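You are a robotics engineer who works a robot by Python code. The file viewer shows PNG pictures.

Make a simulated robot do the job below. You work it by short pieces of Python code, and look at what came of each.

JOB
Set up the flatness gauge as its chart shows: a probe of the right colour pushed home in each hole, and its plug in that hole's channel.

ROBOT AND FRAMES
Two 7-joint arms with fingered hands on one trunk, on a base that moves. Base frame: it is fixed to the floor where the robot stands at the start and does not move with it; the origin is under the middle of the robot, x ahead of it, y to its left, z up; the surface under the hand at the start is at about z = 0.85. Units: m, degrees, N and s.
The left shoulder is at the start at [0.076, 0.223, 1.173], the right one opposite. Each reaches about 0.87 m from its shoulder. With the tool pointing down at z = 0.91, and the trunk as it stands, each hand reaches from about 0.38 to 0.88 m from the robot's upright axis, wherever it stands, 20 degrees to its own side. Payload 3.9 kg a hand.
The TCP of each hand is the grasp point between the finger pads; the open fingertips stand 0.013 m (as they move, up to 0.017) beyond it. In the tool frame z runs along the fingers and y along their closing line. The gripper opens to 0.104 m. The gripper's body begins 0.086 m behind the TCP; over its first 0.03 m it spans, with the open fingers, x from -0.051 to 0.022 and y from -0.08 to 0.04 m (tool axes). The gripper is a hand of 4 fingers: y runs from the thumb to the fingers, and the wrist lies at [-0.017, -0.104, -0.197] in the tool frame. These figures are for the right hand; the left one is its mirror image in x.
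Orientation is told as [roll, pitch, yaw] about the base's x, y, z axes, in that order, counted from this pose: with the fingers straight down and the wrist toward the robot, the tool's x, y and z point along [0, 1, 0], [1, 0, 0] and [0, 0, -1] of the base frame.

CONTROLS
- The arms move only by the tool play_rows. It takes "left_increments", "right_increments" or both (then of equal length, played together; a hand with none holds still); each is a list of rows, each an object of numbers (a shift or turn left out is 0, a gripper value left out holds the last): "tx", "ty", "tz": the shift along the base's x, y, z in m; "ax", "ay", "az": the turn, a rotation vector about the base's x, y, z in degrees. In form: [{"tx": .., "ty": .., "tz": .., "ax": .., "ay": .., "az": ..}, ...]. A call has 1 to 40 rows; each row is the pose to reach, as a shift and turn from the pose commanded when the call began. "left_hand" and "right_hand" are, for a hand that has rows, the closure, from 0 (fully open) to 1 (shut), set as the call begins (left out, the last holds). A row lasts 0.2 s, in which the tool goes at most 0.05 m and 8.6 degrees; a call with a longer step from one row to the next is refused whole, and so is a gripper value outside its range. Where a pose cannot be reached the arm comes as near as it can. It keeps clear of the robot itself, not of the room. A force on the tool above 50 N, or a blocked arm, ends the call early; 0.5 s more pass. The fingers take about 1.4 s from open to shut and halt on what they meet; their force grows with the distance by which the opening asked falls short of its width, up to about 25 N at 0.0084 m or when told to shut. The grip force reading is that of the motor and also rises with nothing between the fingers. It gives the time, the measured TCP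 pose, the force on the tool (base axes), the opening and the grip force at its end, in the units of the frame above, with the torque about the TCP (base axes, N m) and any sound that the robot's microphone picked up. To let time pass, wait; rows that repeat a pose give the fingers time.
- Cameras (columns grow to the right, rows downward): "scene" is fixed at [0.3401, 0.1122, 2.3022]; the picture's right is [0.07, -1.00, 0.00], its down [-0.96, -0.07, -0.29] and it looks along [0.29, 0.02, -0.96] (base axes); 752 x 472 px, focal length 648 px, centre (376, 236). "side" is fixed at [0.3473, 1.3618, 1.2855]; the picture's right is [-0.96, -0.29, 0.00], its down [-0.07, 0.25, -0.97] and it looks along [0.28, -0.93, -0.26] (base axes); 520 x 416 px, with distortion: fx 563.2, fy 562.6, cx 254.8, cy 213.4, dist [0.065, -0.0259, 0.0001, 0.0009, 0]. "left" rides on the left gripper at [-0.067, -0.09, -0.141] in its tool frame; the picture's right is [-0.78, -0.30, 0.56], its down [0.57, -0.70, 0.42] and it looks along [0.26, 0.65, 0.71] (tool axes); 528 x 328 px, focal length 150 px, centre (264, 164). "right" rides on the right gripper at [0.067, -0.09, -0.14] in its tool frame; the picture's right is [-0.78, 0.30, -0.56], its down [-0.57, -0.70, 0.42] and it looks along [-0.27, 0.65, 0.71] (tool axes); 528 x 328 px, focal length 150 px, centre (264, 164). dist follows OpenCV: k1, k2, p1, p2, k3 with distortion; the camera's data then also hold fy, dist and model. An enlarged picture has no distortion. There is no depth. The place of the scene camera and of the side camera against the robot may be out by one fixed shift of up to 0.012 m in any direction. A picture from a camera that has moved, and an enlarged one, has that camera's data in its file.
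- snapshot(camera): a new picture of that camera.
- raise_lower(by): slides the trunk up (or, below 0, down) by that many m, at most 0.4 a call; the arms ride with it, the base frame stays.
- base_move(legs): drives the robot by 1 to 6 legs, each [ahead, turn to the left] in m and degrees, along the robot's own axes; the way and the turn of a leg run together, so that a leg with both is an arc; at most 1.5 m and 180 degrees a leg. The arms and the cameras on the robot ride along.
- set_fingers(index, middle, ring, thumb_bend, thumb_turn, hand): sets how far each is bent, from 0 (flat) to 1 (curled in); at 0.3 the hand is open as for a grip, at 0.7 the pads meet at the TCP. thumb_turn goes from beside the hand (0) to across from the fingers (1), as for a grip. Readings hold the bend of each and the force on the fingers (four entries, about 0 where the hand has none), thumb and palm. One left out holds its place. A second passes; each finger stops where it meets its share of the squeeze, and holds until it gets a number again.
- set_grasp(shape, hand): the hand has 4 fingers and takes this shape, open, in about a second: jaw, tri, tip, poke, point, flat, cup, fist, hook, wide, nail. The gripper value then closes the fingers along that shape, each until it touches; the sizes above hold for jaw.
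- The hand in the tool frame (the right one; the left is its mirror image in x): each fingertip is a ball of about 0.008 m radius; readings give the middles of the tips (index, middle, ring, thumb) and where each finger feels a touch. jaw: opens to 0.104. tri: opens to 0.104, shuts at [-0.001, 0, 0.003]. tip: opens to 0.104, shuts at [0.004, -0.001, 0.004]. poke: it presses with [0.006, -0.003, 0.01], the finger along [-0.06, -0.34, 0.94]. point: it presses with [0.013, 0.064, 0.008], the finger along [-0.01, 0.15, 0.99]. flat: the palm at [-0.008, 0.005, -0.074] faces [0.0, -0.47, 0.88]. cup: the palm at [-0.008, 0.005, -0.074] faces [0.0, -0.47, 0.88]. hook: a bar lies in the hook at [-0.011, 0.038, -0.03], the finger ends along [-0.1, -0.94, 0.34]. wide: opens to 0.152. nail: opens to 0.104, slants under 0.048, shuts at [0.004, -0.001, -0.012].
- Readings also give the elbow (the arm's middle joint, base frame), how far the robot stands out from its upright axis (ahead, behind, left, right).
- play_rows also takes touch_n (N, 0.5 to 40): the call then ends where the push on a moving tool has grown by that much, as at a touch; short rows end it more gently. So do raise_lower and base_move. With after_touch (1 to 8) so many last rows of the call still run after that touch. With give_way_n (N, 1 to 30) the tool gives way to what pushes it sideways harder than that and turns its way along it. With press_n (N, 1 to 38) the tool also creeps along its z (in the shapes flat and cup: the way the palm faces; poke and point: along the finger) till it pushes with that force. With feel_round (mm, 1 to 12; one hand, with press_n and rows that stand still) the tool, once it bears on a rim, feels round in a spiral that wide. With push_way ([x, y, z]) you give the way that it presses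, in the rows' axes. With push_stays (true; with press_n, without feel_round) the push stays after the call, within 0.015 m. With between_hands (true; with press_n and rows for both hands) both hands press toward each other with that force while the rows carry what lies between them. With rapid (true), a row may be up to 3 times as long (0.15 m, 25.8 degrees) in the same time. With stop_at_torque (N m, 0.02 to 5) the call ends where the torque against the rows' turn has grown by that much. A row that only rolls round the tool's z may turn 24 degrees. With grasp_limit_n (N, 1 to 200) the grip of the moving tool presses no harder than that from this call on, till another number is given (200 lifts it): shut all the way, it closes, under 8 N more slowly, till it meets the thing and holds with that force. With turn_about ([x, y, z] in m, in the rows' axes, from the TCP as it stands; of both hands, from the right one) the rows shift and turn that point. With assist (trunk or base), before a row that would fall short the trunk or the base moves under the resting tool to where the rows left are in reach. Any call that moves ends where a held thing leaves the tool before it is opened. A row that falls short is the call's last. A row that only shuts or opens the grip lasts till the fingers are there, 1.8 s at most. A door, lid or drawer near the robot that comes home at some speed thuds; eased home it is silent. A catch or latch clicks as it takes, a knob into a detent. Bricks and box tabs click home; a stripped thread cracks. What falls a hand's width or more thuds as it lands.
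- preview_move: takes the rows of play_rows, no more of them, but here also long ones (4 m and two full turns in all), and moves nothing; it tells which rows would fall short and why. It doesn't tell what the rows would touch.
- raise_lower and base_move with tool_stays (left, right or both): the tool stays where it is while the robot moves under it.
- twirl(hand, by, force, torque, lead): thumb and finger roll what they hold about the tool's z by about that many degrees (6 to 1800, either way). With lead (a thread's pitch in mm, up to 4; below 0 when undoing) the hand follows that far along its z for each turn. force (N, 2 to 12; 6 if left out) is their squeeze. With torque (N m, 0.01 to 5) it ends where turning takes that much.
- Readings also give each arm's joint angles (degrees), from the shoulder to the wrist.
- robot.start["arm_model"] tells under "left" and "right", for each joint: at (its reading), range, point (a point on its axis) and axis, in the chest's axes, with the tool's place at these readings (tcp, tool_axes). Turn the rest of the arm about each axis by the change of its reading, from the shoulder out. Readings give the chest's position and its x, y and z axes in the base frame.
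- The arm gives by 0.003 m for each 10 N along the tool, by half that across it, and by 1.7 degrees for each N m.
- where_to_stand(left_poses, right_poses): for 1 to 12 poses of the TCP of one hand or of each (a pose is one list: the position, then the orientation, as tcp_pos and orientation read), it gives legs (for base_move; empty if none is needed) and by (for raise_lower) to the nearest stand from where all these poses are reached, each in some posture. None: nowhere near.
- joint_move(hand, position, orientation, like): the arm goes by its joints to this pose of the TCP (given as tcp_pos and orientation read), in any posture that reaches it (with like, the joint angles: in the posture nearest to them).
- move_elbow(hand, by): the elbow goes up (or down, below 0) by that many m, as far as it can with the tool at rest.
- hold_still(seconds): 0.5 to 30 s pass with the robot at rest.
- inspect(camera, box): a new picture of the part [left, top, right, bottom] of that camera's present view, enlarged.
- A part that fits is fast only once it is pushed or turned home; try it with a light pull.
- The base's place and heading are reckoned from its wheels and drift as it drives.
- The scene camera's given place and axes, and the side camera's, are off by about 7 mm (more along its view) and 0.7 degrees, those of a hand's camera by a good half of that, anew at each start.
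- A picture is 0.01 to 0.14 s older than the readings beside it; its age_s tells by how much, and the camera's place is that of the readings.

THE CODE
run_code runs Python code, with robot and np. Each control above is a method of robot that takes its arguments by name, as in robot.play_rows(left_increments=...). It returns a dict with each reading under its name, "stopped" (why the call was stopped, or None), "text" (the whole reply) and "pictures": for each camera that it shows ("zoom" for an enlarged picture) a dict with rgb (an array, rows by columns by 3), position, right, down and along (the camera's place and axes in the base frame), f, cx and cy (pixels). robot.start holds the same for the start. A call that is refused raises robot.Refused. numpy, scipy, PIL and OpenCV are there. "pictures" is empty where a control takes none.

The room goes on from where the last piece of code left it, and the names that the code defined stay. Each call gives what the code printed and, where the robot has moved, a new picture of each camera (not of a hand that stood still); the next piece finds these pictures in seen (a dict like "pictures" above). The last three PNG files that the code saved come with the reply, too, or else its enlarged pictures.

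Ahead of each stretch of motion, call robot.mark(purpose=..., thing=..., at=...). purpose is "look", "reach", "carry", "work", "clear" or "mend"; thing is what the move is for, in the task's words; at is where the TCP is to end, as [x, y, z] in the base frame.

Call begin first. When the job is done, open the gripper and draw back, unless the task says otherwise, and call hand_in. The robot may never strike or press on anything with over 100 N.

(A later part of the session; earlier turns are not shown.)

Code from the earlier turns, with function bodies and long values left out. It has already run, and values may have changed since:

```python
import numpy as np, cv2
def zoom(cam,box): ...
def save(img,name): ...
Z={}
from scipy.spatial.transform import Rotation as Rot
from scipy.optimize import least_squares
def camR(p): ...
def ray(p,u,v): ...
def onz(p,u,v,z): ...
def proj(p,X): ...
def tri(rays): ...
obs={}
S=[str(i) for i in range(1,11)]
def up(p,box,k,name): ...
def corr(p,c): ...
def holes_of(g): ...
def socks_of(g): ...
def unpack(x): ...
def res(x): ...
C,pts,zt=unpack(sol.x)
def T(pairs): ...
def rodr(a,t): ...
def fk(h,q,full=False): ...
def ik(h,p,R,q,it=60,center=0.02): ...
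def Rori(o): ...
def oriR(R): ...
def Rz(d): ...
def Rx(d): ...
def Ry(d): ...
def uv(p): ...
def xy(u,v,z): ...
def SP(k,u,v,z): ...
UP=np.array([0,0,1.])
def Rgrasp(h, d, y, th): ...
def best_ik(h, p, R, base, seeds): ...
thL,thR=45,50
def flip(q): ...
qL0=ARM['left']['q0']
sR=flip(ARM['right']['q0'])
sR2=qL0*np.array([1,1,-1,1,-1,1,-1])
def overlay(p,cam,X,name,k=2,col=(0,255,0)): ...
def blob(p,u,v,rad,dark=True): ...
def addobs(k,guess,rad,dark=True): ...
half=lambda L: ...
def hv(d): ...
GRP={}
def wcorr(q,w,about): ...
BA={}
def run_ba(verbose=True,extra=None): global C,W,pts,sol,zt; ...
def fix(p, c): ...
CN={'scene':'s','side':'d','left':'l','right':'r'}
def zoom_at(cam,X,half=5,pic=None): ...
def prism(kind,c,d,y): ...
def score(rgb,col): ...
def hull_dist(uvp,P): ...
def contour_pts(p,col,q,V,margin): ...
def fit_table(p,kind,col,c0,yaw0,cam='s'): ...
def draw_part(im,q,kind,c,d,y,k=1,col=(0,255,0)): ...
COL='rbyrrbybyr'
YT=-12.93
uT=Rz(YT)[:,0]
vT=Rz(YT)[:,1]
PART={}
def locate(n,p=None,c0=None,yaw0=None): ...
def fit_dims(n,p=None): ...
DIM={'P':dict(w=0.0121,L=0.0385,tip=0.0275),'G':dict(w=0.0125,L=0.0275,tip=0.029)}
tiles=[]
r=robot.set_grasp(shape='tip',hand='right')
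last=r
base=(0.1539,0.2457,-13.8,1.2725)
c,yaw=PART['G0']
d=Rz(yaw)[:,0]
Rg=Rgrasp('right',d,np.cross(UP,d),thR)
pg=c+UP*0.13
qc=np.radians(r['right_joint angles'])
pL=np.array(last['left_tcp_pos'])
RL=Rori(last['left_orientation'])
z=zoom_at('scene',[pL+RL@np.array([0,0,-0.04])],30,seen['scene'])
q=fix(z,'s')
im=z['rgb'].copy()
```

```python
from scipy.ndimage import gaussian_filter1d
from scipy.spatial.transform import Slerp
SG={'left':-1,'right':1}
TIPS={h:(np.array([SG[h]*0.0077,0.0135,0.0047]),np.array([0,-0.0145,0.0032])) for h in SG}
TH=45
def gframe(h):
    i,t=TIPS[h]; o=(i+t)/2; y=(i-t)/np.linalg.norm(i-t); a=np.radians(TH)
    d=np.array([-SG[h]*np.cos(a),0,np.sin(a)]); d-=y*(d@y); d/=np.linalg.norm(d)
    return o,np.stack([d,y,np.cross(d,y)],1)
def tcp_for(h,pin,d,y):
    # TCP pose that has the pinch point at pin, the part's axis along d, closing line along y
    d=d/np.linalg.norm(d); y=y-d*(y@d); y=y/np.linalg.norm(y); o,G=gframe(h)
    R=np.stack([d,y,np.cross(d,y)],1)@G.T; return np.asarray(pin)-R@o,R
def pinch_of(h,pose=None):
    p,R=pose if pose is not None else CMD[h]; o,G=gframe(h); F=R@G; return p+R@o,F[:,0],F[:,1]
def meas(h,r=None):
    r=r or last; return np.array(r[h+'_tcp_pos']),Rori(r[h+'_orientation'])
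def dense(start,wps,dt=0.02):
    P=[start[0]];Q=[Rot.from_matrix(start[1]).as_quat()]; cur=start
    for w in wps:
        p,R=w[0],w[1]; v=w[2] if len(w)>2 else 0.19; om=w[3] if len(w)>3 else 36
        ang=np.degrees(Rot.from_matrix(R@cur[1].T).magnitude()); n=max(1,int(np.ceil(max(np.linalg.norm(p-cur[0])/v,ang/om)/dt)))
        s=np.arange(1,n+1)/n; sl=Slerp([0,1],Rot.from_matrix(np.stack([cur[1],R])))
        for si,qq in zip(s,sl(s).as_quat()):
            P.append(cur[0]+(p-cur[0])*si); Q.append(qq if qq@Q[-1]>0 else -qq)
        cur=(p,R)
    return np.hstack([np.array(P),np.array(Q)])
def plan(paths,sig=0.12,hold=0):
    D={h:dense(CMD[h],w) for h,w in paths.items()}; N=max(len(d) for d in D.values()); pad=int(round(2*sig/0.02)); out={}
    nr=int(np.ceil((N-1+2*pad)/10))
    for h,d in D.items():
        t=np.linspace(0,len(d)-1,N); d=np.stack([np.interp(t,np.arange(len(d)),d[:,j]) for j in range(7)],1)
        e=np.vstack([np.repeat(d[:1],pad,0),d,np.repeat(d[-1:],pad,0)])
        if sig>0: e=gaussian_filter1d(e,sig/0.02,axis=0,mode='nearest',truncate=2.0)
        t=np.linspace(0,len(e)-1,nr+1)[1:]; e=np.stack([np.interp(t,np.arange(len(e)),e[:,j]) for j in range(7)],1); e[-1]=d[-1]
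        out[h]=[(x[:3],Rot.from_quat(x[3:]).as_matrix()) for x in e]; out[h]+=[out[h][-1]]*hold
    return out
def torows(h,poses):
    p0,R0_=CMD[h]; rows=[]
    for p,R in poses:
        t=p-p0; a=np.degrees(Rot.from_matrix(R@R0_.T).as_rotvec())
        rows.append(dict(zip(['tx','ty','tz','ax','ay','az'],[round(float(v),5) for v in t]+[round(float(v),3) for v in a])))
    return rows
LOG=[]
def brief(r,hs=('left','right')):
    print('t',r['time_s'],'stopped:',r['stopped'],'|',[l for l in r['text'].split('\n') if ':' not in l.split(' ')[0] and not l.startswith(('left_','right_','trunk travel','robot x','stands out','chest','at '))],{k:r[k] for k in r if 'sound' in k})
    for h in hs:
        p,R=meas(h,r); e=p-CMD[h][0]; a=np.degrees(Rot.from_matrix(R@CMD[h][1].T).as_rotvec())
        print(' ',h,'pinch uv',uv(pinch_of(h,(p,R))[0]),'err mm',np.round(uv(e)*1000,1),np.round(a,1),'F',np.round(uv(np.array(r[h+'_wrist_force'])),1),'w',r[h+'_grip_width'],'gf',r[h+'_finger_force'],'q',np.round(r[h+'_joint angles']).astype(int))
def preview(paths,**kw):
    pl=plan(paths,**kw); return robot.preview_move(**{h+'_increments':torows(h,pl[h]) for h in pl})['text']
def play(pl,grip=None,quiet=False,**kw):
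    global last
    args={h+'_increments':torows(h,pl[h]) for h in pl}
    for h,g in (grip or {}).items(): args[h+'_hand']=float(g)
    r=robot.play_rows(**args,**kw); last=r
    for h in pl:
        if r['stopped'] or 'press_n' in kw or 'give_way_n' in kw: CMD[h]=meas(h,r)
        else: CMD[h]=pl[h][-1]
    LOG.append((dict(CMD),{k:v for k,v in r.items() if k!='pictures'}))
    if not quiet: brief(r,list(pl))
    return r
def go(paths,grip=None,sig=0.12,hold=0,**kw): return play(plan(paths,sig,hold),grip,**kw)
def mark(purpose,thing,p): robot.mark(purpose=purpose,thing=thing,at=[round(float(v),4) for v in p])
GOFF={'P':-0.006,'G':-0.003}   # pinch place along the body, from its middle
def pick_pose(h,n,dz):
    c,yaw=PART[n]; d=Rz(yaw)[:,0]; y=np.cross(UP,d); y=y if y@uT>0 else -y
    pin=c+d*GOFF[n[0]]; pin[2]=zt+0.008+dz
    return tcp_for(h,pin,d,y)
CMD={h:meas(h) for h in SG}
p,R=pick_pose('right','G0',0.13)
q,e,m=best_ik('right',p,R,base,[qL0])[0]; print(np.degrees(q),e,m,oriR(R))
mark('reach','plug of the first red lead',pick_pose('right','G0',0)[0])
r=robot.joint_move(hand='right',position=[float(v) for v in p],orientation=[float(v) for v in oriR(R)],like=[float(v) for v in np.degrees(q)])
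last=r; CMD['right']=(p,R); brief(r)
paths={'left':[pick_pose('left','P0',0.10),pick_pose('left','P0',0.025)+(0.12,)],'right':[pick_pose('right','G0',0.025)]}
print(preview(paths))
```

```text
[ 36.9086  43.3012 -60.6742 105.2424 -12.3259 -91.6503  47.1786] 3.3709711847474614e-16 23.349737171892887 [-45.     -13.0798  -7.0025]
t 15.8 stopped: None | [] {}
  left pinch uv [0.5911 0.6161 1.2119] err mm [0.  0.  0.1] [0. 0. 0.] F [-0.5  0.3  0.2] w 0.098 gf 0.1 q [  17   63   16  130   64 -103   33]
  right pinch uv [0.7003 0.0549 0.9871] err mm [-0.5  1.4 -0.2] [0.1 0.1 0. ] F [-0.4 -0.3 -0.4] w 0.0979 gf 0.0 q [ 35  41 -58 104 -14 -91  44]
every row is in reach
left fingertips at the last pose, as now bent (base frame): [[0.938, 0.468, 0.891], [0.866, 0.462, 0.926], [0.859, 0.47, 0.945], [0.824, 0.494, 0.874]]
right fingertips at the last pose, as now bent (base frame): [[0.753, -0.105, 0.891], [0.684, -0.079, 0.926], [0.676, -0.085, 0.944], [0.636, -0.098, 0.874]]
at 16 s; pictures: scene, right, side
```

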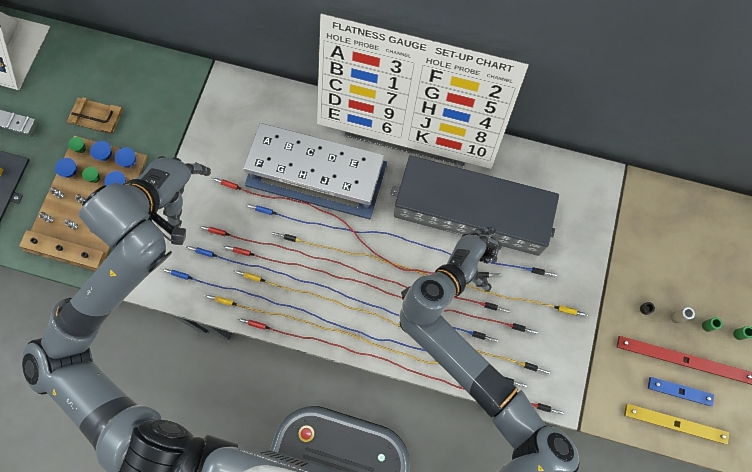

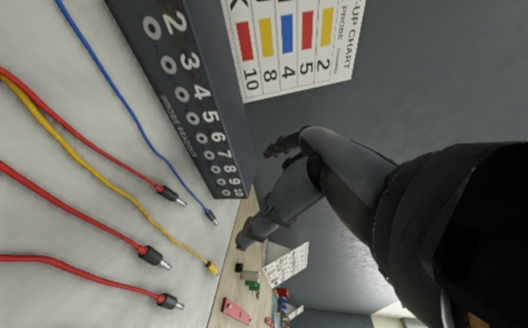

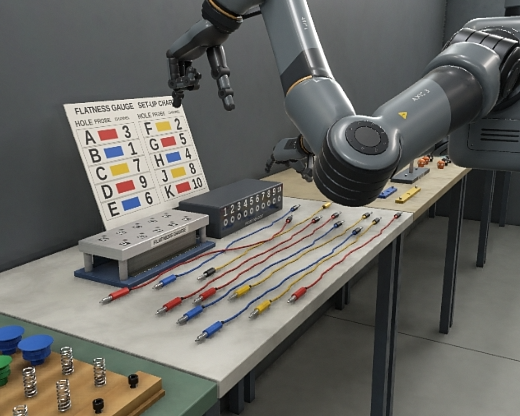

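```python
tiles=[locate('G3'),locate('G4'),locate('G6')]; save(np.hstack(tiles),'c.png')
def T(pairs): 
    X,e=tri([ray(BA['cam'](k) if k in obs else fix(Z[k],k[0]),*uv_) for k,uv_ in pairs]); return uv(X),np.round(np.array(e)*1000,1)
print('base FL top',T([('s_probe1',(273,118)),('d_probe3',(216,140))]))
print('base FL bottom',uv(onz(fix(Z['s_probe1'],'s'),271,130,zt)))
print('pillar foot',T([('s_probe1',(322,74)),('d_probe3',(189,100))]))
print('plate FL top',T([('s_probe1',(261,24)),('d_gauge',(166,260))]),'bottom',T([('s_probe1',(270,46)),('d_gauge',(168,316))]))
print('plate BL',uv(onz(fix(Z['s_gauge'],'s'),30,6,pts['A'][2])))
sc=fix(robot.start['pictures']['scene'],'s')
k=752/160; 
for nm,(a,b_),z_ in [('plate FR',(592,360),0.9292),('plate BR',(647,180),0.9292),('base FR',(594,419),0.861),('base BR',(660,203),0.861)]:
    print(nm,uv(onz(sc,235+(a+0.5)/k-0.5,110+(b_+0.5)/k+9.8-0.5,z_)))
print('box FL',T([('s_sock1',(62,155)),('d_sock',(60,196))]),'FR',T([('s_sock2',(592,368)),('d_sock',(433,46))]))
for n in ['A','K','1','10']: print(n,uv(pts[n]))
Z['r_s2']=zoom_at('right',[pts[s] for s in S[3:]]+[pts['G0'],pts['G1']],8,seen['right'])
Z['r_q2']=zoom_at('right',[pts[s] for s in ['P2','G3','G4','G0']],10,seen['right'])
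def overlay(p,cam,X,name,k=2,col=(0,255,0)):
    q=fix(p,cam); im=cv2.resize(p['rgb'],None,fx=k,fy=k,interpolation=cv2.INTER_CUBIC)
    for u in proj(q,np.array(X)).reshape(-1,2):
        c=((u+0.5)*k-0.5); cv2.drawMarker(im,(int(round(c[0])),int(round(c[1]))),col,cv2.MARKER_CROSS,7,1)
    if name: save(im,name)
    return im
overlay(Z['r_s2'],'r',list(pts.values()),'a.png'); overlay(Z['r_q2'],'r',list(pts.values()),'b.png');
```

```text
G3 [ 0.6234 -0.1269  0.8556] uv [0.636  0.0158 0.8556] yaw -103.0 rel -90.0 res 0.37
G4 [ 0.5787 -0.1882  0.8556] uv [ 0.6061 -0.0539  0.8556] yaw -102.9 rel -90.0 res 0.43
G6 [ 0.4943 -0.213   0.8556] uv [ 0.5294 -0.097   0.8556] yaw -105.3 rel -92.4 res 0.38
base FL top (array([0.7617, 0.6386, 0.8584]), array([0.2, 0.2]))
base FL bottom [0.7597 0.6406 0.8494]
pillar foot (array([0.7839, 0.6253, 0.8632]), array([0.9, 0.9]))
plate FL top (array([0.775 , 0.6342, 0.9281]), array([0.8, 0.8])) bottom (array([0.775 , 0.6351, 0.9061]), array([0.8, 0.8]))
plate BL [0.8928 0.634  0.9292]
plate FR [0.783  0.3604 0.9292]
plate BR [0.8792 0.3605 0.9292]
base FR [0.7772 0.3591 0.861 ]
base BR [0.8975 0.3591 0.861 ]
box FL (array([0.7809, 0.2795, 0.932 ]), array([0.4, 0.4])) FR (array([ 0.7821, -0.0657,  0.9316]), array([0.1, 0.1]))
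A [0.8703 0.5856 0.9292]
K [0.8126 0.3784 0.9292]
1 [0.7798 0.2553 0.8887]
10 [ 0.7797 -0.0403  0.8887]
at 16 s; pictures: c.png, a.png, b.png
```

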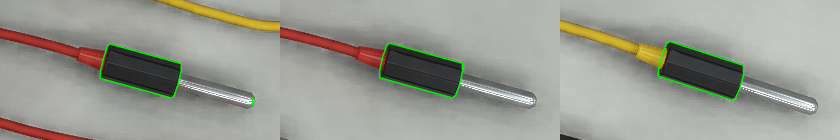

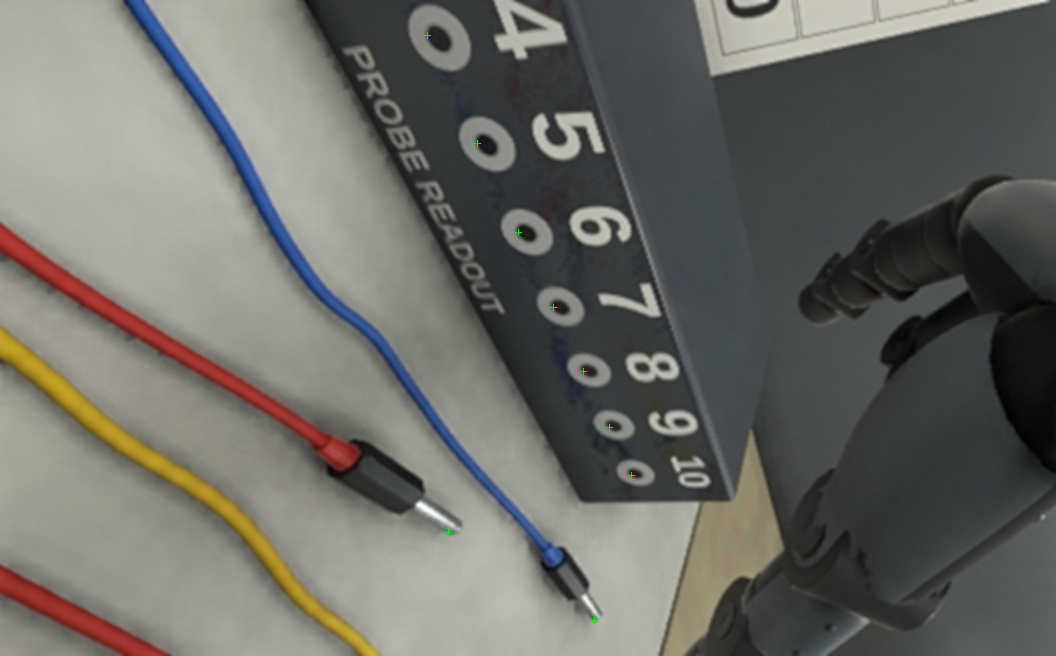

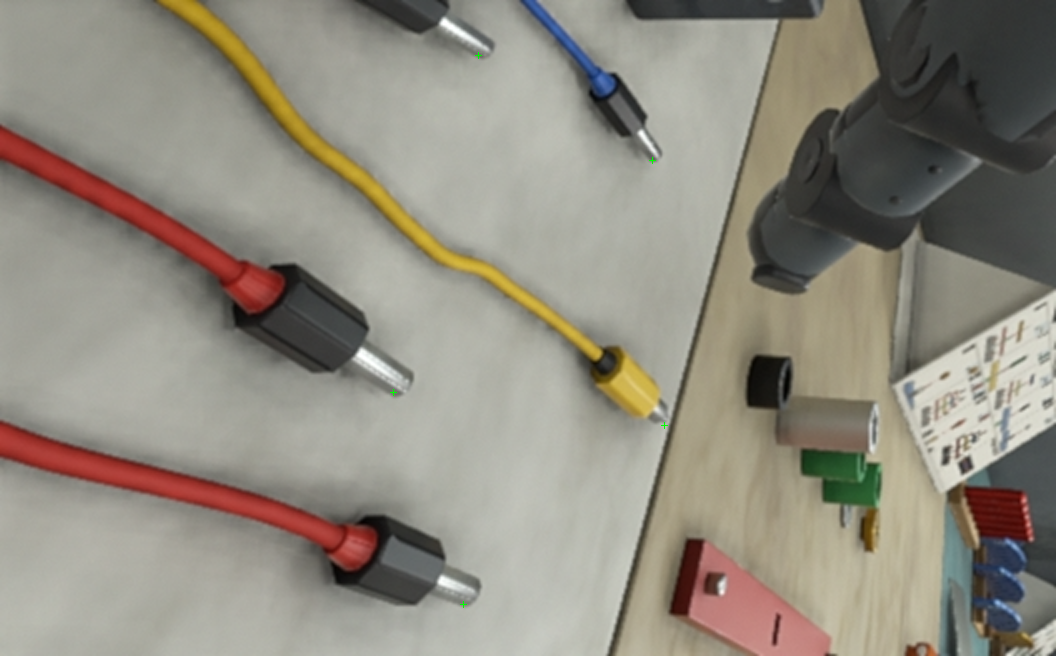

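```python
obs['r_s2']=hv({'4':(439.5,37.5),'5':(487,143.5),'6':(527,231.5),'7':(560.5,306),'8':(589,370),'9':(614,424.5),'10':(635.5,472.5),'G0':(459,529),'G1':(599,617)})
obs['r_q2']=hv({'G3':(404,385),'G4':(471,592)})
GRP['r_s2']=GRP['r_q2']='r2'
run_ba()
def handcaps(h,w=0.024):
    s=SG[h]; cs=[]
    f=(w-0.012)/0.092
    ti=np.array([s*(0.0077+0.0045*f),0.0135+0.045*f,0.0047]); tt=np.array([0,-0.0145-0.045*f,0.0032-0.002*f])
    mi=np.array([s*0.014,0.031,-0.077]); pi_=np.array([s*0.012,0.043+0.018*f,-0.033-0.008*f]); di=np.array([s*0.009,0.026+0.037*f,-0.009-0.005*f])
    cs+=[('idx',mi,pi_,0.0095),('idx',pi_,di,0.009),('itip',di,ti,0.008)]
    for x,dz,dy in ((-0.011,0.005,0.003),(-0.033,0,0)):
        m=np.array([s*x,0.03+dy,-0.078+dz*0.6]); p=np.array([s*x,0.028+dy,-0.032+dz]); d=np.array([s*x,0.0+dy,-0.036+dz*1.6]); t=np.array([s*x,-0.007+dy,-0.054+dz*1.8])
        cs+=[('mr',m,p,0.0105),('mr',p,d,0.0105),('mr',d,t,0.008)]
    tb=np.array([s*0.002,-0.03,-0.09]); tm=np.array([0,-0.04-0.003*f,-0.047]); td=np.array([0,-0.029-0.025*f,-0.014-0.003*f])
    cs+=[('thumb',tb,tm,0.015),('thumb',tm,td,0.0105),('ttip',td,tt,0.0088)]
    for x in (0.008,-0.013,-0.034): cs.append(('palm',np.array([s*x,0.02,-0.087]),np.array([s*x*0.8,-0.03,-0.118]),0.017))
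    cs.append(('wrist',np.array([-s*0.017,-0.055,-0.132]),np.array([-s*0.017,-0.104,-0.197]),0.042))
    cs.append(('cam',np.array([s*0.067,-0.09,-0.14]),np.array([s*0.07,-0.1,-0.152]),0.022))
    return cs
BOX={'plate':([0.775,0.335,0.906],[0.893,0.635,0.9292]),'gbase':([0.760,0.325,0.84],[0.905,0.640,0.8595]),'under':([0.777,0.34,0.85],[0.89,0.632,0.91]),
     'box':([0.780,-0.066,0.84],[0.92,0.280,0.932]),'table':([0.43,-0.3,0.7],[1.06,0.9,0.8493]),'chart':([0.935,0.09,0.9],[1.05,0.51,1.0])}
def clearance(h,pose,w=0.024,skip=(),extra={}):
    p,R=pose; out={}
    for nm,a,b_,rad in handcaps(h,w):
        X=p+(a+np.linspace(0,1,9)[:,None]*(b_-a))@R.T; X=np.stack([X@uT,X@vT,X[:,2]],1)
        for bn,(lo,hi) in {**BOX,**extra}.items():
            if (nm,bn) in skip or (bn=='table' and nm in('itip','ttip')): continue
            d=np.maximum(np.array(lo)-X,X-np.array(hi)); dd=np.where((d>0).any(1),np.linalg.norm(np.maximum(d,0),axis=1),d.max(1)).min()-rad
            if dd<out.get(bn,(9,))[0]: out[bn]=(dd,nm)
    return {k:(round(v[0]*1000),v[1]) for k,v in out.items() if v[0]<0.02}
def pick_pose(h,n,dz,th=None,shift=(0,0),dyaw=0,off=None):
    global TH
    keep=TH
    if th is not None: TH=th
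    c,yaw=PART[n]; d=Rz(yaw)[:,0]
    pin=c+d*(GOFF[n[0]] if off is None else off)+xy(shift[0],shift[1],0); pin[2]=zt+0.008+dz
    d=Rz(yaw+dyaw)[:,0]; y=np.cross(UP,d); y=y if y@uT>0 else -y
    out=tcp_for(h,pin,d,y); TH=keep; return out
for th in (-20,-10,0,10,20,30,45):
    print('P0',th,clearance('left',pick_pose('left','P0',0,th)),'| G1',clearance('right',pick_pose('right','G1',0,th)))
for sh in [(0,0.03),(0,0.05),(-0.02,0.03),(-0.035,0)]: print('P0 sh',sh,clearance('left',pick_pose('left','P0',0,45,sh)))
for dy in (15,25,35,45): print('skew',dy,clearance('left',pick_pose('left','P0',0,45,dyaw=-dy)),clearance('right',pick_pose('right','G1',0,45,dyaw=dy)))
for h,n in [('left','P1'),('left','G2'),('right','G0'),('right','P2')]: print(n,clearance(h,pick_pose(h,n,0)))
for n in ['K','E']:
    for a in (0,30,60): print(n,a,clearance('left',tcp_for('left',pts[n]+UP*0.025,-UP,Rz(a)@uT)))
print('sock',clearance('right',tcp_for('right',pts['5']-uT*0.0168,uT,vT)))
```

```text
cost 53.51720719726789 432 zt 0.8515026799080285 drift [-0.0021  0.0044] -0.13082654373994768
s [-4.0894 -1.8996 13.1484] [0.1365 0.4179 0.812 ]
d [ 2.551   0.9156 -3.4048] [-0.2528 -0.5358  0.0561]
l [-1.5222 -2.6163  2.9832] [ 0.0392 -0.1172 -0.2652]
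r [ 2.4247  1.2177 -6.7333] [ 0.1433 -0.1497 -0.4084]
  l0 [ 0.3585  0.2317 -0.2707] [ 0.0349 -0.0165 -0.0525]
  l1 [-0.025  -0.1882  0.2552] [-0.0422  0.012   0.0721]
  r0 [-0.3989 -0.2862 -0.392 ] [0.0514 0.0499 0.0708]
  r1 [ 0.5319 -0.1875  0.7759] [-0.0414 -0.0434 -0.0805]
  r2 [-0.4899  0.3401 -0.2279] [-0.0325  0.0457  0.0197]
holes [ 0.9801  0.3764  0.9315 -0.2233  0.0518  0.0578] -12.793415469355573 socks [ 0.8186  0.0746  0.891  -0.2236  0.0328] -12.8128608576811
sd [0.0025 0.002  0.0018 0.0025 0.0002 0.0002 0.0023 0.0015 0.0018 0.0025 0.0001 0.0019]
P0 -20 {'table': (14, 'idx')} | G1 {'box': (0, 'idx'), 'table': (14, 'idx')}
P0 -10 {'table': (16, 'idx')} | G1 {'box': (-3, 'idx'), 'table': (16, 'idx')}
P0 0 {'table': (16, 'thumb')} | G1 {'box': (-10, 'idx'), 'table': (16, 'thumb')}
P0 10 {'plate': (8, 'idx'), 'under': (17, 'idx'), 'table': (15, 'thumb')} | G1 {'box': (-15, 'idx'), 'table': (15, 'thumb')}
P0 20 {'plate': (-5, 'idx'), 'under': (6, 'idx'), 'table': (14, 'thumb')} | G1 {'box': (-17, 'idx'), 'table': (14, 'thumb')}
P0 30 {'plate': (-15, 'idx'), 'gbase': (18, 'idx'), 'under': (-5, 'idx'), 'table': (11, 'thumb')} | G1 {'box': (-16, 'idx'), 'table': (11, 'thumb')}
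P0 45 {'plate': (-13, 'idx'), 'gbase': (13, 'idx'), 'under': (-17, 'idx'), 'table': (8, 'thumb')} | G1 {'box': (-16, 'idx'), 'table': (8, 'thumb')}
P0 sh (0, 0.03) {'plate': (-8, 'idx'), 'under': (-2, 'idx'), 'table': (8, 'thumb')}
P0 sh (0, 0.05) {'plate': (5, 'palm'), 'under': (12, 'palm'), 'table': (8, 'thumb')}
P0 sh (-0.02, 0.03) {'plate': (9, 'idx'), 'under': (12, 'idx'), 'table': (8, 'thumb')}
P0 sh (-0.035, 0) {'plate': (13, 'idx'), 'gbase': (15, 'idx'), 'under': (10, 'idx'), 'table': (8, 'thumb')}
skew 15 {'plate': (-5, 'idx'), 'gbase': (8, 'idx'), 'under': (-14, 'idx'), 'table': (8, 'thumb')} {'box': (-7, 'idx'), 'table': (8, 'thumb')}
skew 25 {'plate': (1, 'idx'), 'gbase': (6, 'idx'), 'under': (-10, 'idx'), 'table': (8, 'thumb')} {'box': (0, 'idx'), 'table': (8, 'thumb')}
skew 35 {'plate': (5, 'mr'), 'gbase': (4, 'itip'), 'under': (-2, 'idx'), 'table': (8, 'thumb')} {'box': (8, 'idx'), 'table': (8, 'thumb')}
skew 45 {'plate': (8, 'mr'), 'gbase': (2, 'itip'), 'under': (5, 'idx'), 'table': (8, 'thumb')} {'box': (13, 'mr'), 'table': (8, 'thumb')}
P1 {'plate': (13, 'idx'), 'gbase': (11, 'idx'), 'under': (9, 'idx'), 'table': (8, 'thumb')}
G2 {'table': (8, 'thumb')}
G0 {'table': (8, 'thumb')}
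P2 {'table': (8, 'thumb')}
K 0 {'plate': (14, 'mr')}
K 30 {'plate': (14, 'mr')}
K 60 {'plate': (14, 'mr')}
E 0 {'plate': (14, 'mr'), 'chart': (10, 'idx')}
E 30 {'plate': (14, 'mr')}
E 60 {'plate': (14, 'mr')}
sock {'box': (7, 'itip')}
at 16 s; pictures: none, as the robot has not moved
```

```python
PIC={}
def locate(n,p=None,c0=None,yaw0=None,quiet=False):
    kind=n[0]
    if yaw0 is None: yaw0=PART[n][1]
    if c0 is None: c0=PART[n][0]
    if p is None: p=zoom_at('scene',[c0],5,seen['scene'])
    PIC[n]=p
    c,yaw,V,e=fit_table(p,kind,COL[int(n[1])] if kind=='P' else 'k',c0,yaw0)
    PART[n]=(c,yaw); q=fix(p,'s'); im=p['rgb'].copy(); d=Rz(yaw)[:,0]; draw_part(im,q,kind,c,d,np.cross(UP,d))
    u=np.round(proj(q,c)).astype(int); im=cv2.copyMakeBorder(im,70,70,140,140,cv2.BORDER_CONSTANT)
    if not quiet: print(n,'uv',uv(c),'rel yaw %.1f res %.2f'%(yaw-YT,e))
    return im[u[1]:u[1]+140,u[0]:u[0]+280]
locate('P0'); locate('G0',Z['s_plug1'])
paths={'left':[pick_pose('left','P0',0.11,5),pick_pose('left','P0',0.02,5)+(0.12,)],'right':[pick_pose('right','G0',0.02)]}
print(preview(paths))
mark('reach','probe and plug of the first red lead',pick_pose('left','P0',0,5)[0])
r=go(paths,{'left':0.76,'right':0.76})
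for h in SG: print(r[h+'_fingertips'],r[h+'_bend'])
```

```text
P0 uv [0.7531 0.6762 0.8576] rel yaw 85.2 res 0.24
G0 uv [0.7035 0.051  0.8578] rel yaw -75.3 res 0.34
every row is in reach
left fingertips at the last pose, as now bent (base frame): [[0.941, 0.473, 0.885], [0.877, 0.495, 0.93], [0.873, 0.513, 0.94], [0.823, 0.491, 0.879]]
right fingertips at the last pose, as now bent (base frame): [[0.755, -0.105, 0.888], [0.686, -0.079, 0.923], [0.678, -0.085, 0.941], [0.638, -0.098, 0.871]]
t 18.9 stopped: None | ["left joints allow a turn about the tool's z of: [90.0, -110.0]", "right joints allow a turn about the tool's z of: [100.0, -170.0]"] {}
  left pinch uv [0.7519 0.6687 0.8792] err mm [-0.7 -1.5 -0.3] [-0.2  0.1 -0.3] F [-0.1  0.4  0. ] w 0.0242 gf 0.2 q [ 18  44 -22  84  21 -54  35]
  right pinch uv [0.7039 0.0547 0.8799] err mm [1.2 0.8 0.4] [-0.1  0.3 -0.1] F [0.6 0.6 0.1] w 0.0231 gf 0.0 q [ 32  36 -66  89 -20 -82  56]
[[-0.0086, 0.0187, 0.0044], [0.0102, -0.0034, -0.0455], [0.0303, -0.0067, -0.054], [-0.0005, -0.0216, 0.0028]] [0.61, 0.93, 0.95, 0.61, 1.0]
[[0.0076, 0.0188, 0.0037], [-0.0107, -0.0043, -0.0467], [-0.0301, -0.0069, -0.0548], [0.0003, -0.0213, 0.0031]] [0.61, 0.93, 0.95, 0.61, 1.0]
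at 19 s; pictures: scene, right, left, side, 097_zoom.png
```

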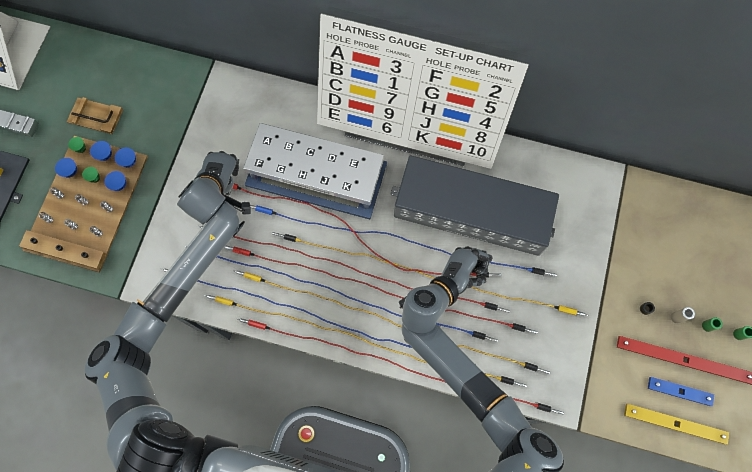

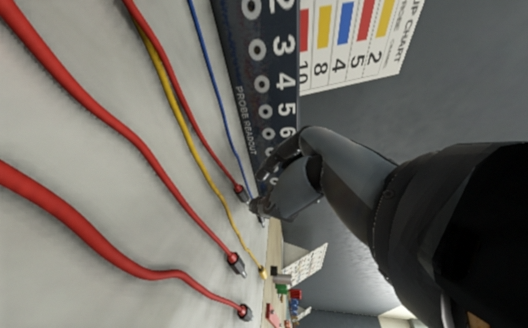

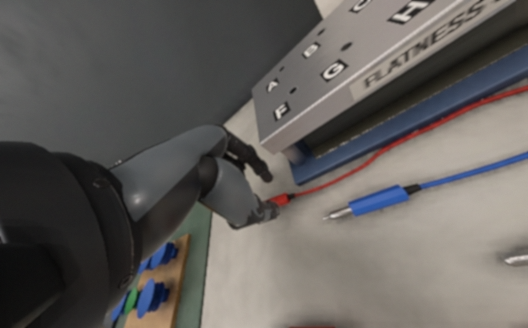

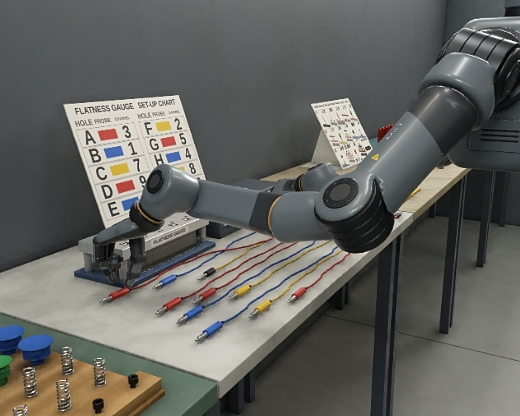

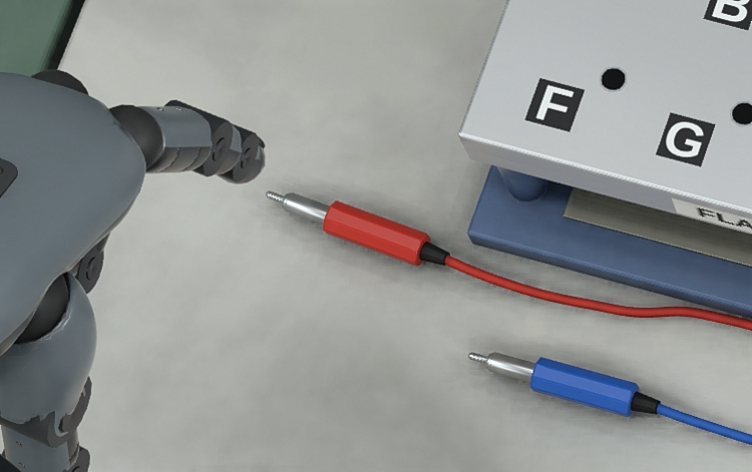

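```python
def look(cam,X,half=5,hands=(),parts=(),points=(),k=2,name=None,key=None,caps=False,pose=None):
    z=zoom_at(cam,X,half,seen[cam] if cam in ('scene','side') else None); q=fix(z,CN[cam])
    if key: Z[key]=z
    im=cv2.resize(z['rgb'],None,fx=k,fy=k,interpolation=cv2.INTER_CUBIC)
    def circ(X,r,col):
        u=(proj(q,X)+0.5)*k-0.5; rad=k*z['f']*r/((X-q['position'])@q['along'])
        cv2.circle(im,(int(u[0]*16),int(u[1]*16)),int(rad*16),col,1,cv2.LINE_AA,4)
    for h in hands:
        p,R=meas(h) if (pose is None and cam in SG) else (pose or CMD)[h]
        for i in (0,3): circ(p+R@np.array(last[h+'_fingertips'][i]),0.008,(0,255,0))
        if caps:
            for nm,a,b_,rad in handcaps(h,last[h+'_grip_width'])[:15]:
                circ(p+R@a,rad,(255,255,0))
    for kind,c,d,y in parts: draw_part(im,q,kind,c,d,y,k,(0,255,255))
    for X in points:
        c=(proj(q,X)+0.5)*k-0.5; cv2.drawMarker(im,(int(round(c[0])),int(round(c[1]))),(255,0,255),cv2.MARKER_CROSS,9,1)
    if name: save(im,name)
    return im
def tpart(n):
    c,yaw=PART[n]; d=Rz(yaw)[:,0]; return (n[0],c,d,np.cross(UP,d))
look('side',[pinch_of('left')[0]+UP*0.02],5,['left'],[tpart('P0')],name='a.png',key='d_l2',caps=True)
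look('left',[pinch_of('left')[0],PART['P0'][0],pts['P1']],25,['left'],[tpart('P0')],[pts['P1']],name='b.png',key='l_p2')
look('right',[pinch_of('right')[0],PART['G0'][0]],25,['right'],[tpart('G0')],[pts[s] for s in S],name='c.png',key='r_p3');
```

```text
at 19 s; pictures: a.png, b.png, c.png
```

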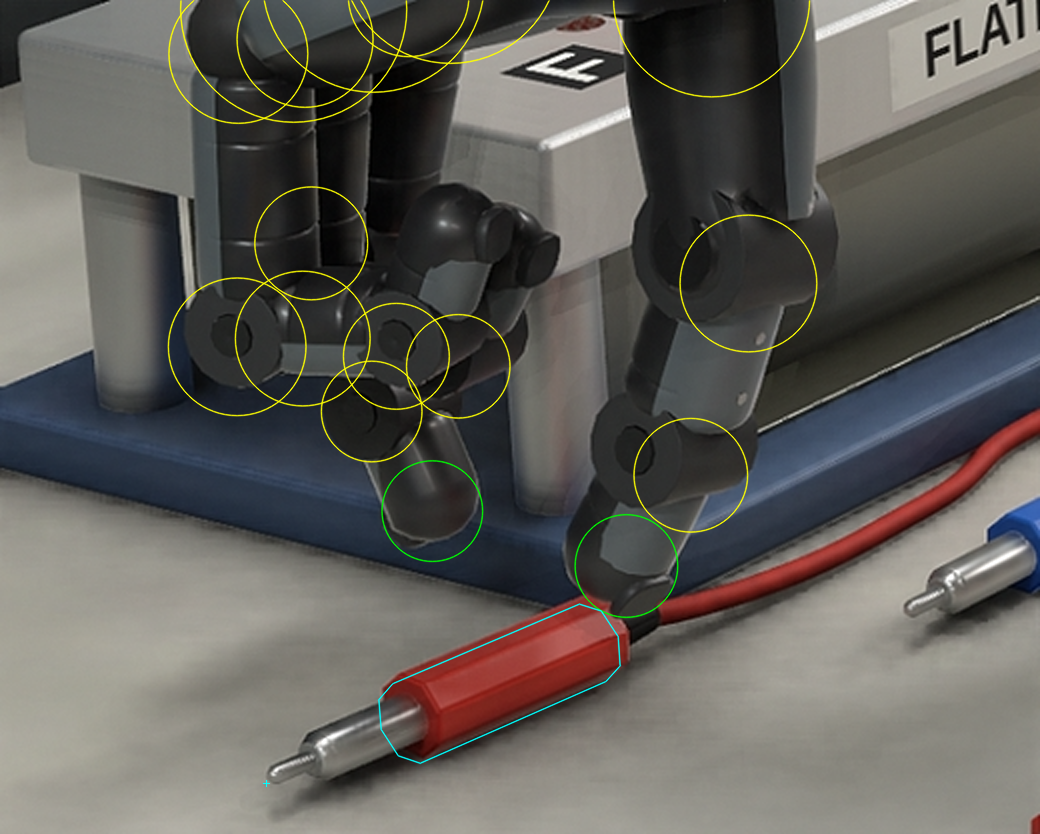

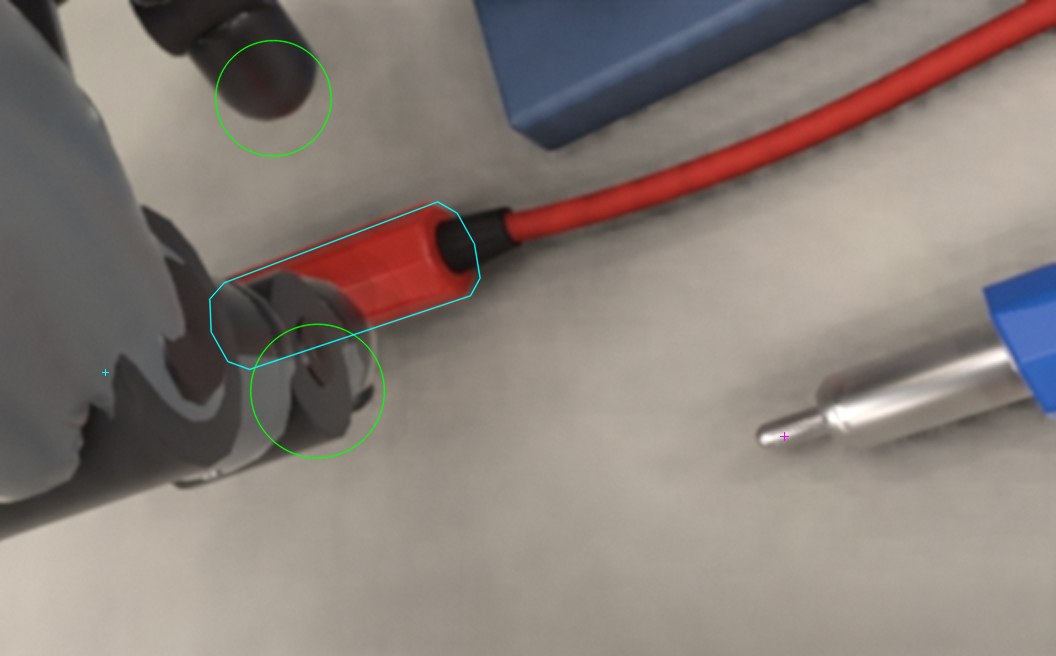

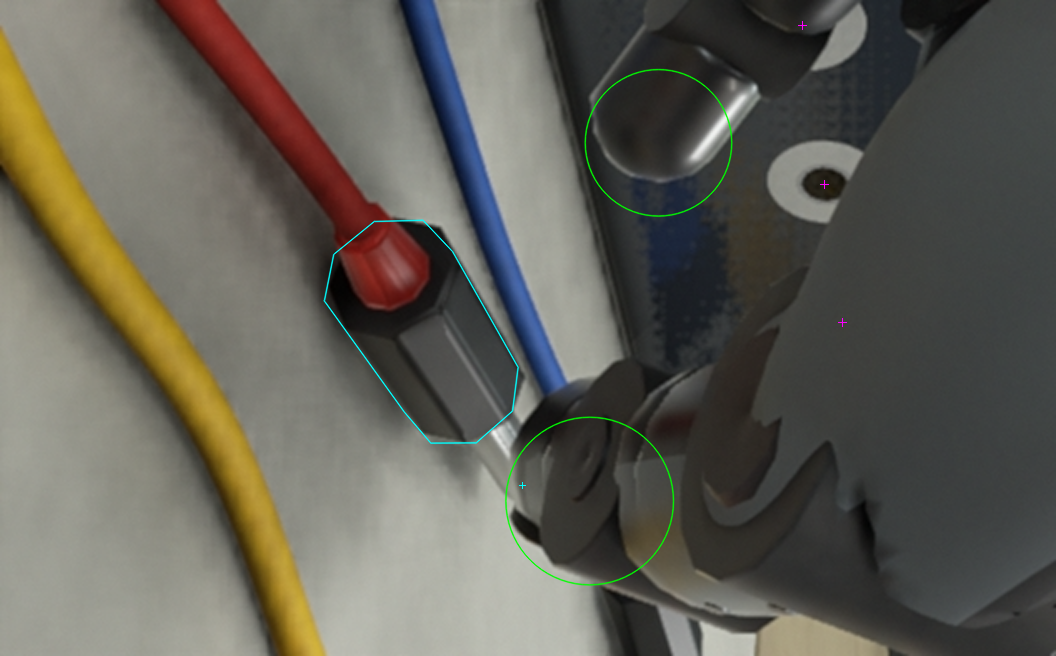

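```python
def line(h,goal,n):
    p0,R0_=CMD[h]; sl=Slerp([0,1],Rot.from_matrix(np.stack([R0_,goal[1]])))
    return [(p0+(goal[0]-p0)*s,sl(s).as_matrix()) for s in np.arange(1,n+1)/n]
keep=dict(CMD)
pl={'left':line('left',pick_pose('left','P0',-0.004,5),8),'right':line('right',pick_pose('right','G0',-0.004),8)}
r=play(pl,{'left':0.81,'right':0.81},touch_n=2.5)
print(r['text'])
```

```text
t 21.1 stopped: stopped in row 8 (left hand): the force on the tool changed by as much as was asked; the commanded pose now lies on the row's line, as far along as the tool got | ["left joints allow a turn about the tool's z of: [80.0, -100.0]", "right joints allow a turn about the tool's z of: [90.0, -160.0]", "stopped in row 8 (left hand): the force on the tool changed by as much as was asked; the commanded pose now lies on the row's line, as far along as the tool got"] {}
  left pinch uv [0.7521 0.6707 0.8601] err mm [0. 0. 0.] [0. 0. 0.] F [-0.5 -1.1  0.3] w 0.018 gf 0.0 q [ 18  43 -23  81  20 -52  35]
  right pinch uv [0.7024 0.054  0.862 ] err mm [0. 0. 0.] [0. 0. 0.] F [-0.2  0.2  0.2] w 0.018 gf 0.1 q [ 32  35 -66  86 -22 -80  58]
time_s: 21.1
left_tcp_pos: [0.8834, 0.4889, 0.8644]
left_orientation: [4.9, -4.5, -2.9]
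left_wrist_force: [-0.7, -1.0, 0.3]
left_wrist_torque: [0.0, 0.0, -0.03]
left_grip_width: 0.018
left_finger_force: 0.0
left_shape: tip
left_bend: [0.63, 0.93, 0.95, 0.63, 1.0]
left_finger forces: [0.0, 0.0, 0.0, 0.0, 0.3, 0.1]
left_fingertips: [[-0.0079, 0.0169, 0.0036], [0.0102, -0.0034, -0.0455], [0.0303, -0.0067, -0.054], [-0.001, -0.0188, 0.0034]]
left_joint angles: [18.4, 43.2, -22.7, 81.3, 20.0, -51.6, 35.4]
left_elbow: [0.4305, 0.5924, 1.0735]
right_tcp_pos: [0.6959, -0.1044, 0.8675]
right_orientation: [-45.1, -12.8, -6.9]
right_wrist_force: [-0.2, 0.2, 0.2]
right_wrist_torque: [-0.03, 0.0, 0.03]
right_grip_width: 0.018
right_finger_force: 0.1
right_shape: tip
right_bend: [0.63, 0.93, 0.95, 0.63, 1.0]
right_finger forces: [0.1, 0.0, 0.0, 0.0, 0.3, 0.1]
right_fingertips: [[0.0077, 0.0163, 0.0044], [-0.0107, -0.0043, -0.0467], [-0.0301, -0.0069, -0.0548], [-0.0001, -0.0177, 0.0028]]
right_touch: [-, -, -, [0.0036, -0.0221, 0.0137]]
right_joint angles: [31.8, 35.0, -66.3, 86.1, -21.8, -80.4, 57.5]
right_elbow: [0.2996, -0.1533, 1.0716]
left joints allow a turn about the tool's z of: [80.0, -100.0]
right joints allow a turn about the tool's z of: [90.0, -160.0]
trunk travel left (down, up): [-0.724, 0.216]
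robot x, y, heading: [0.1539, 0.2457, -13.7]
stands out: [0.695, 0.237, 0.482, 0.425]
chest position: [0.1517, 0.244, 1.271]
chest axes: [[0.9707, -0.2404, 0.0001], [0.2404, 0.9707, -0.0001], [-0.0001, 0.0001, 1.0]]
stopped in row 8 (left hand): the force on the tool changed by as much as was asked; the commanded pose now lies on the row's line, as far along as the tool got
at 21 s; pictures: scene, right, left, side
```

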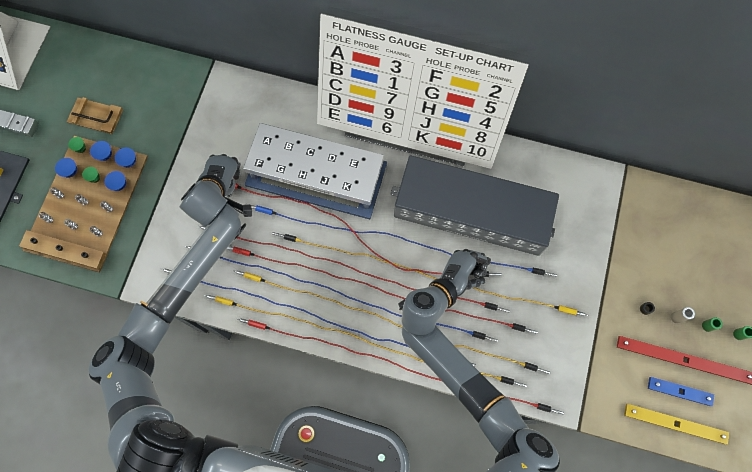

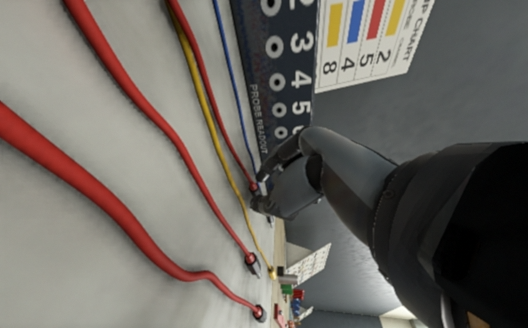

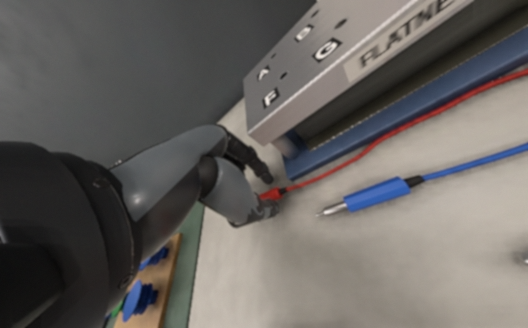

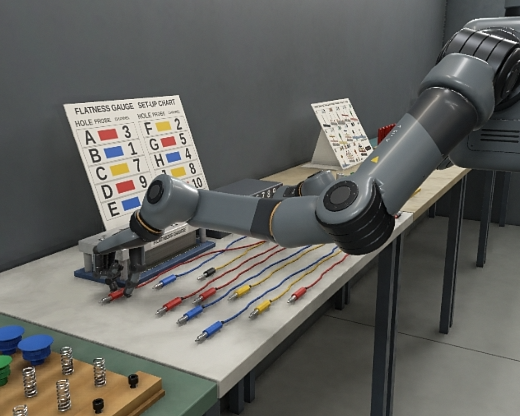

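```python
p,R=meas('right'); print('nail contact',p+R@np.array([0.0036,-0.0221,0.0137]))
for h in SG:
    p,R=meas(h); print(h,[uv(p+R@np.array(last[h+'_fingertips'][i])) for i in (0,3)])
look('side',[pinch_of('left')[0]+UP*0.02],5,['left'],[tpart('P0')],name='a.png',key='d_l3')
look('left',[pinch_of('left')[0],PART['P0'][0]],15,['left'],[tpart('P0')],[pts['P1']],name='b.png',key='l_p3')
look('right',[pinch_of('right')[0],PART['G0'][0]],15,['right'],[tpart('G0')],[pts[s] for s in S],name='c.png',key='r_p4');
```

```text
nail contact [ 0.6763 -0.1092  0.8507]
left [array([0.7698, 0.6697, 0.8615]), array([0.7335, 0.6703, 0.8595])]
right [array([0.7191, 0.0581, 0.8628]), array([0.6851, 0.0502, 0.8617])]
at 21 s; pictures: a.png, b.png, c.png
```

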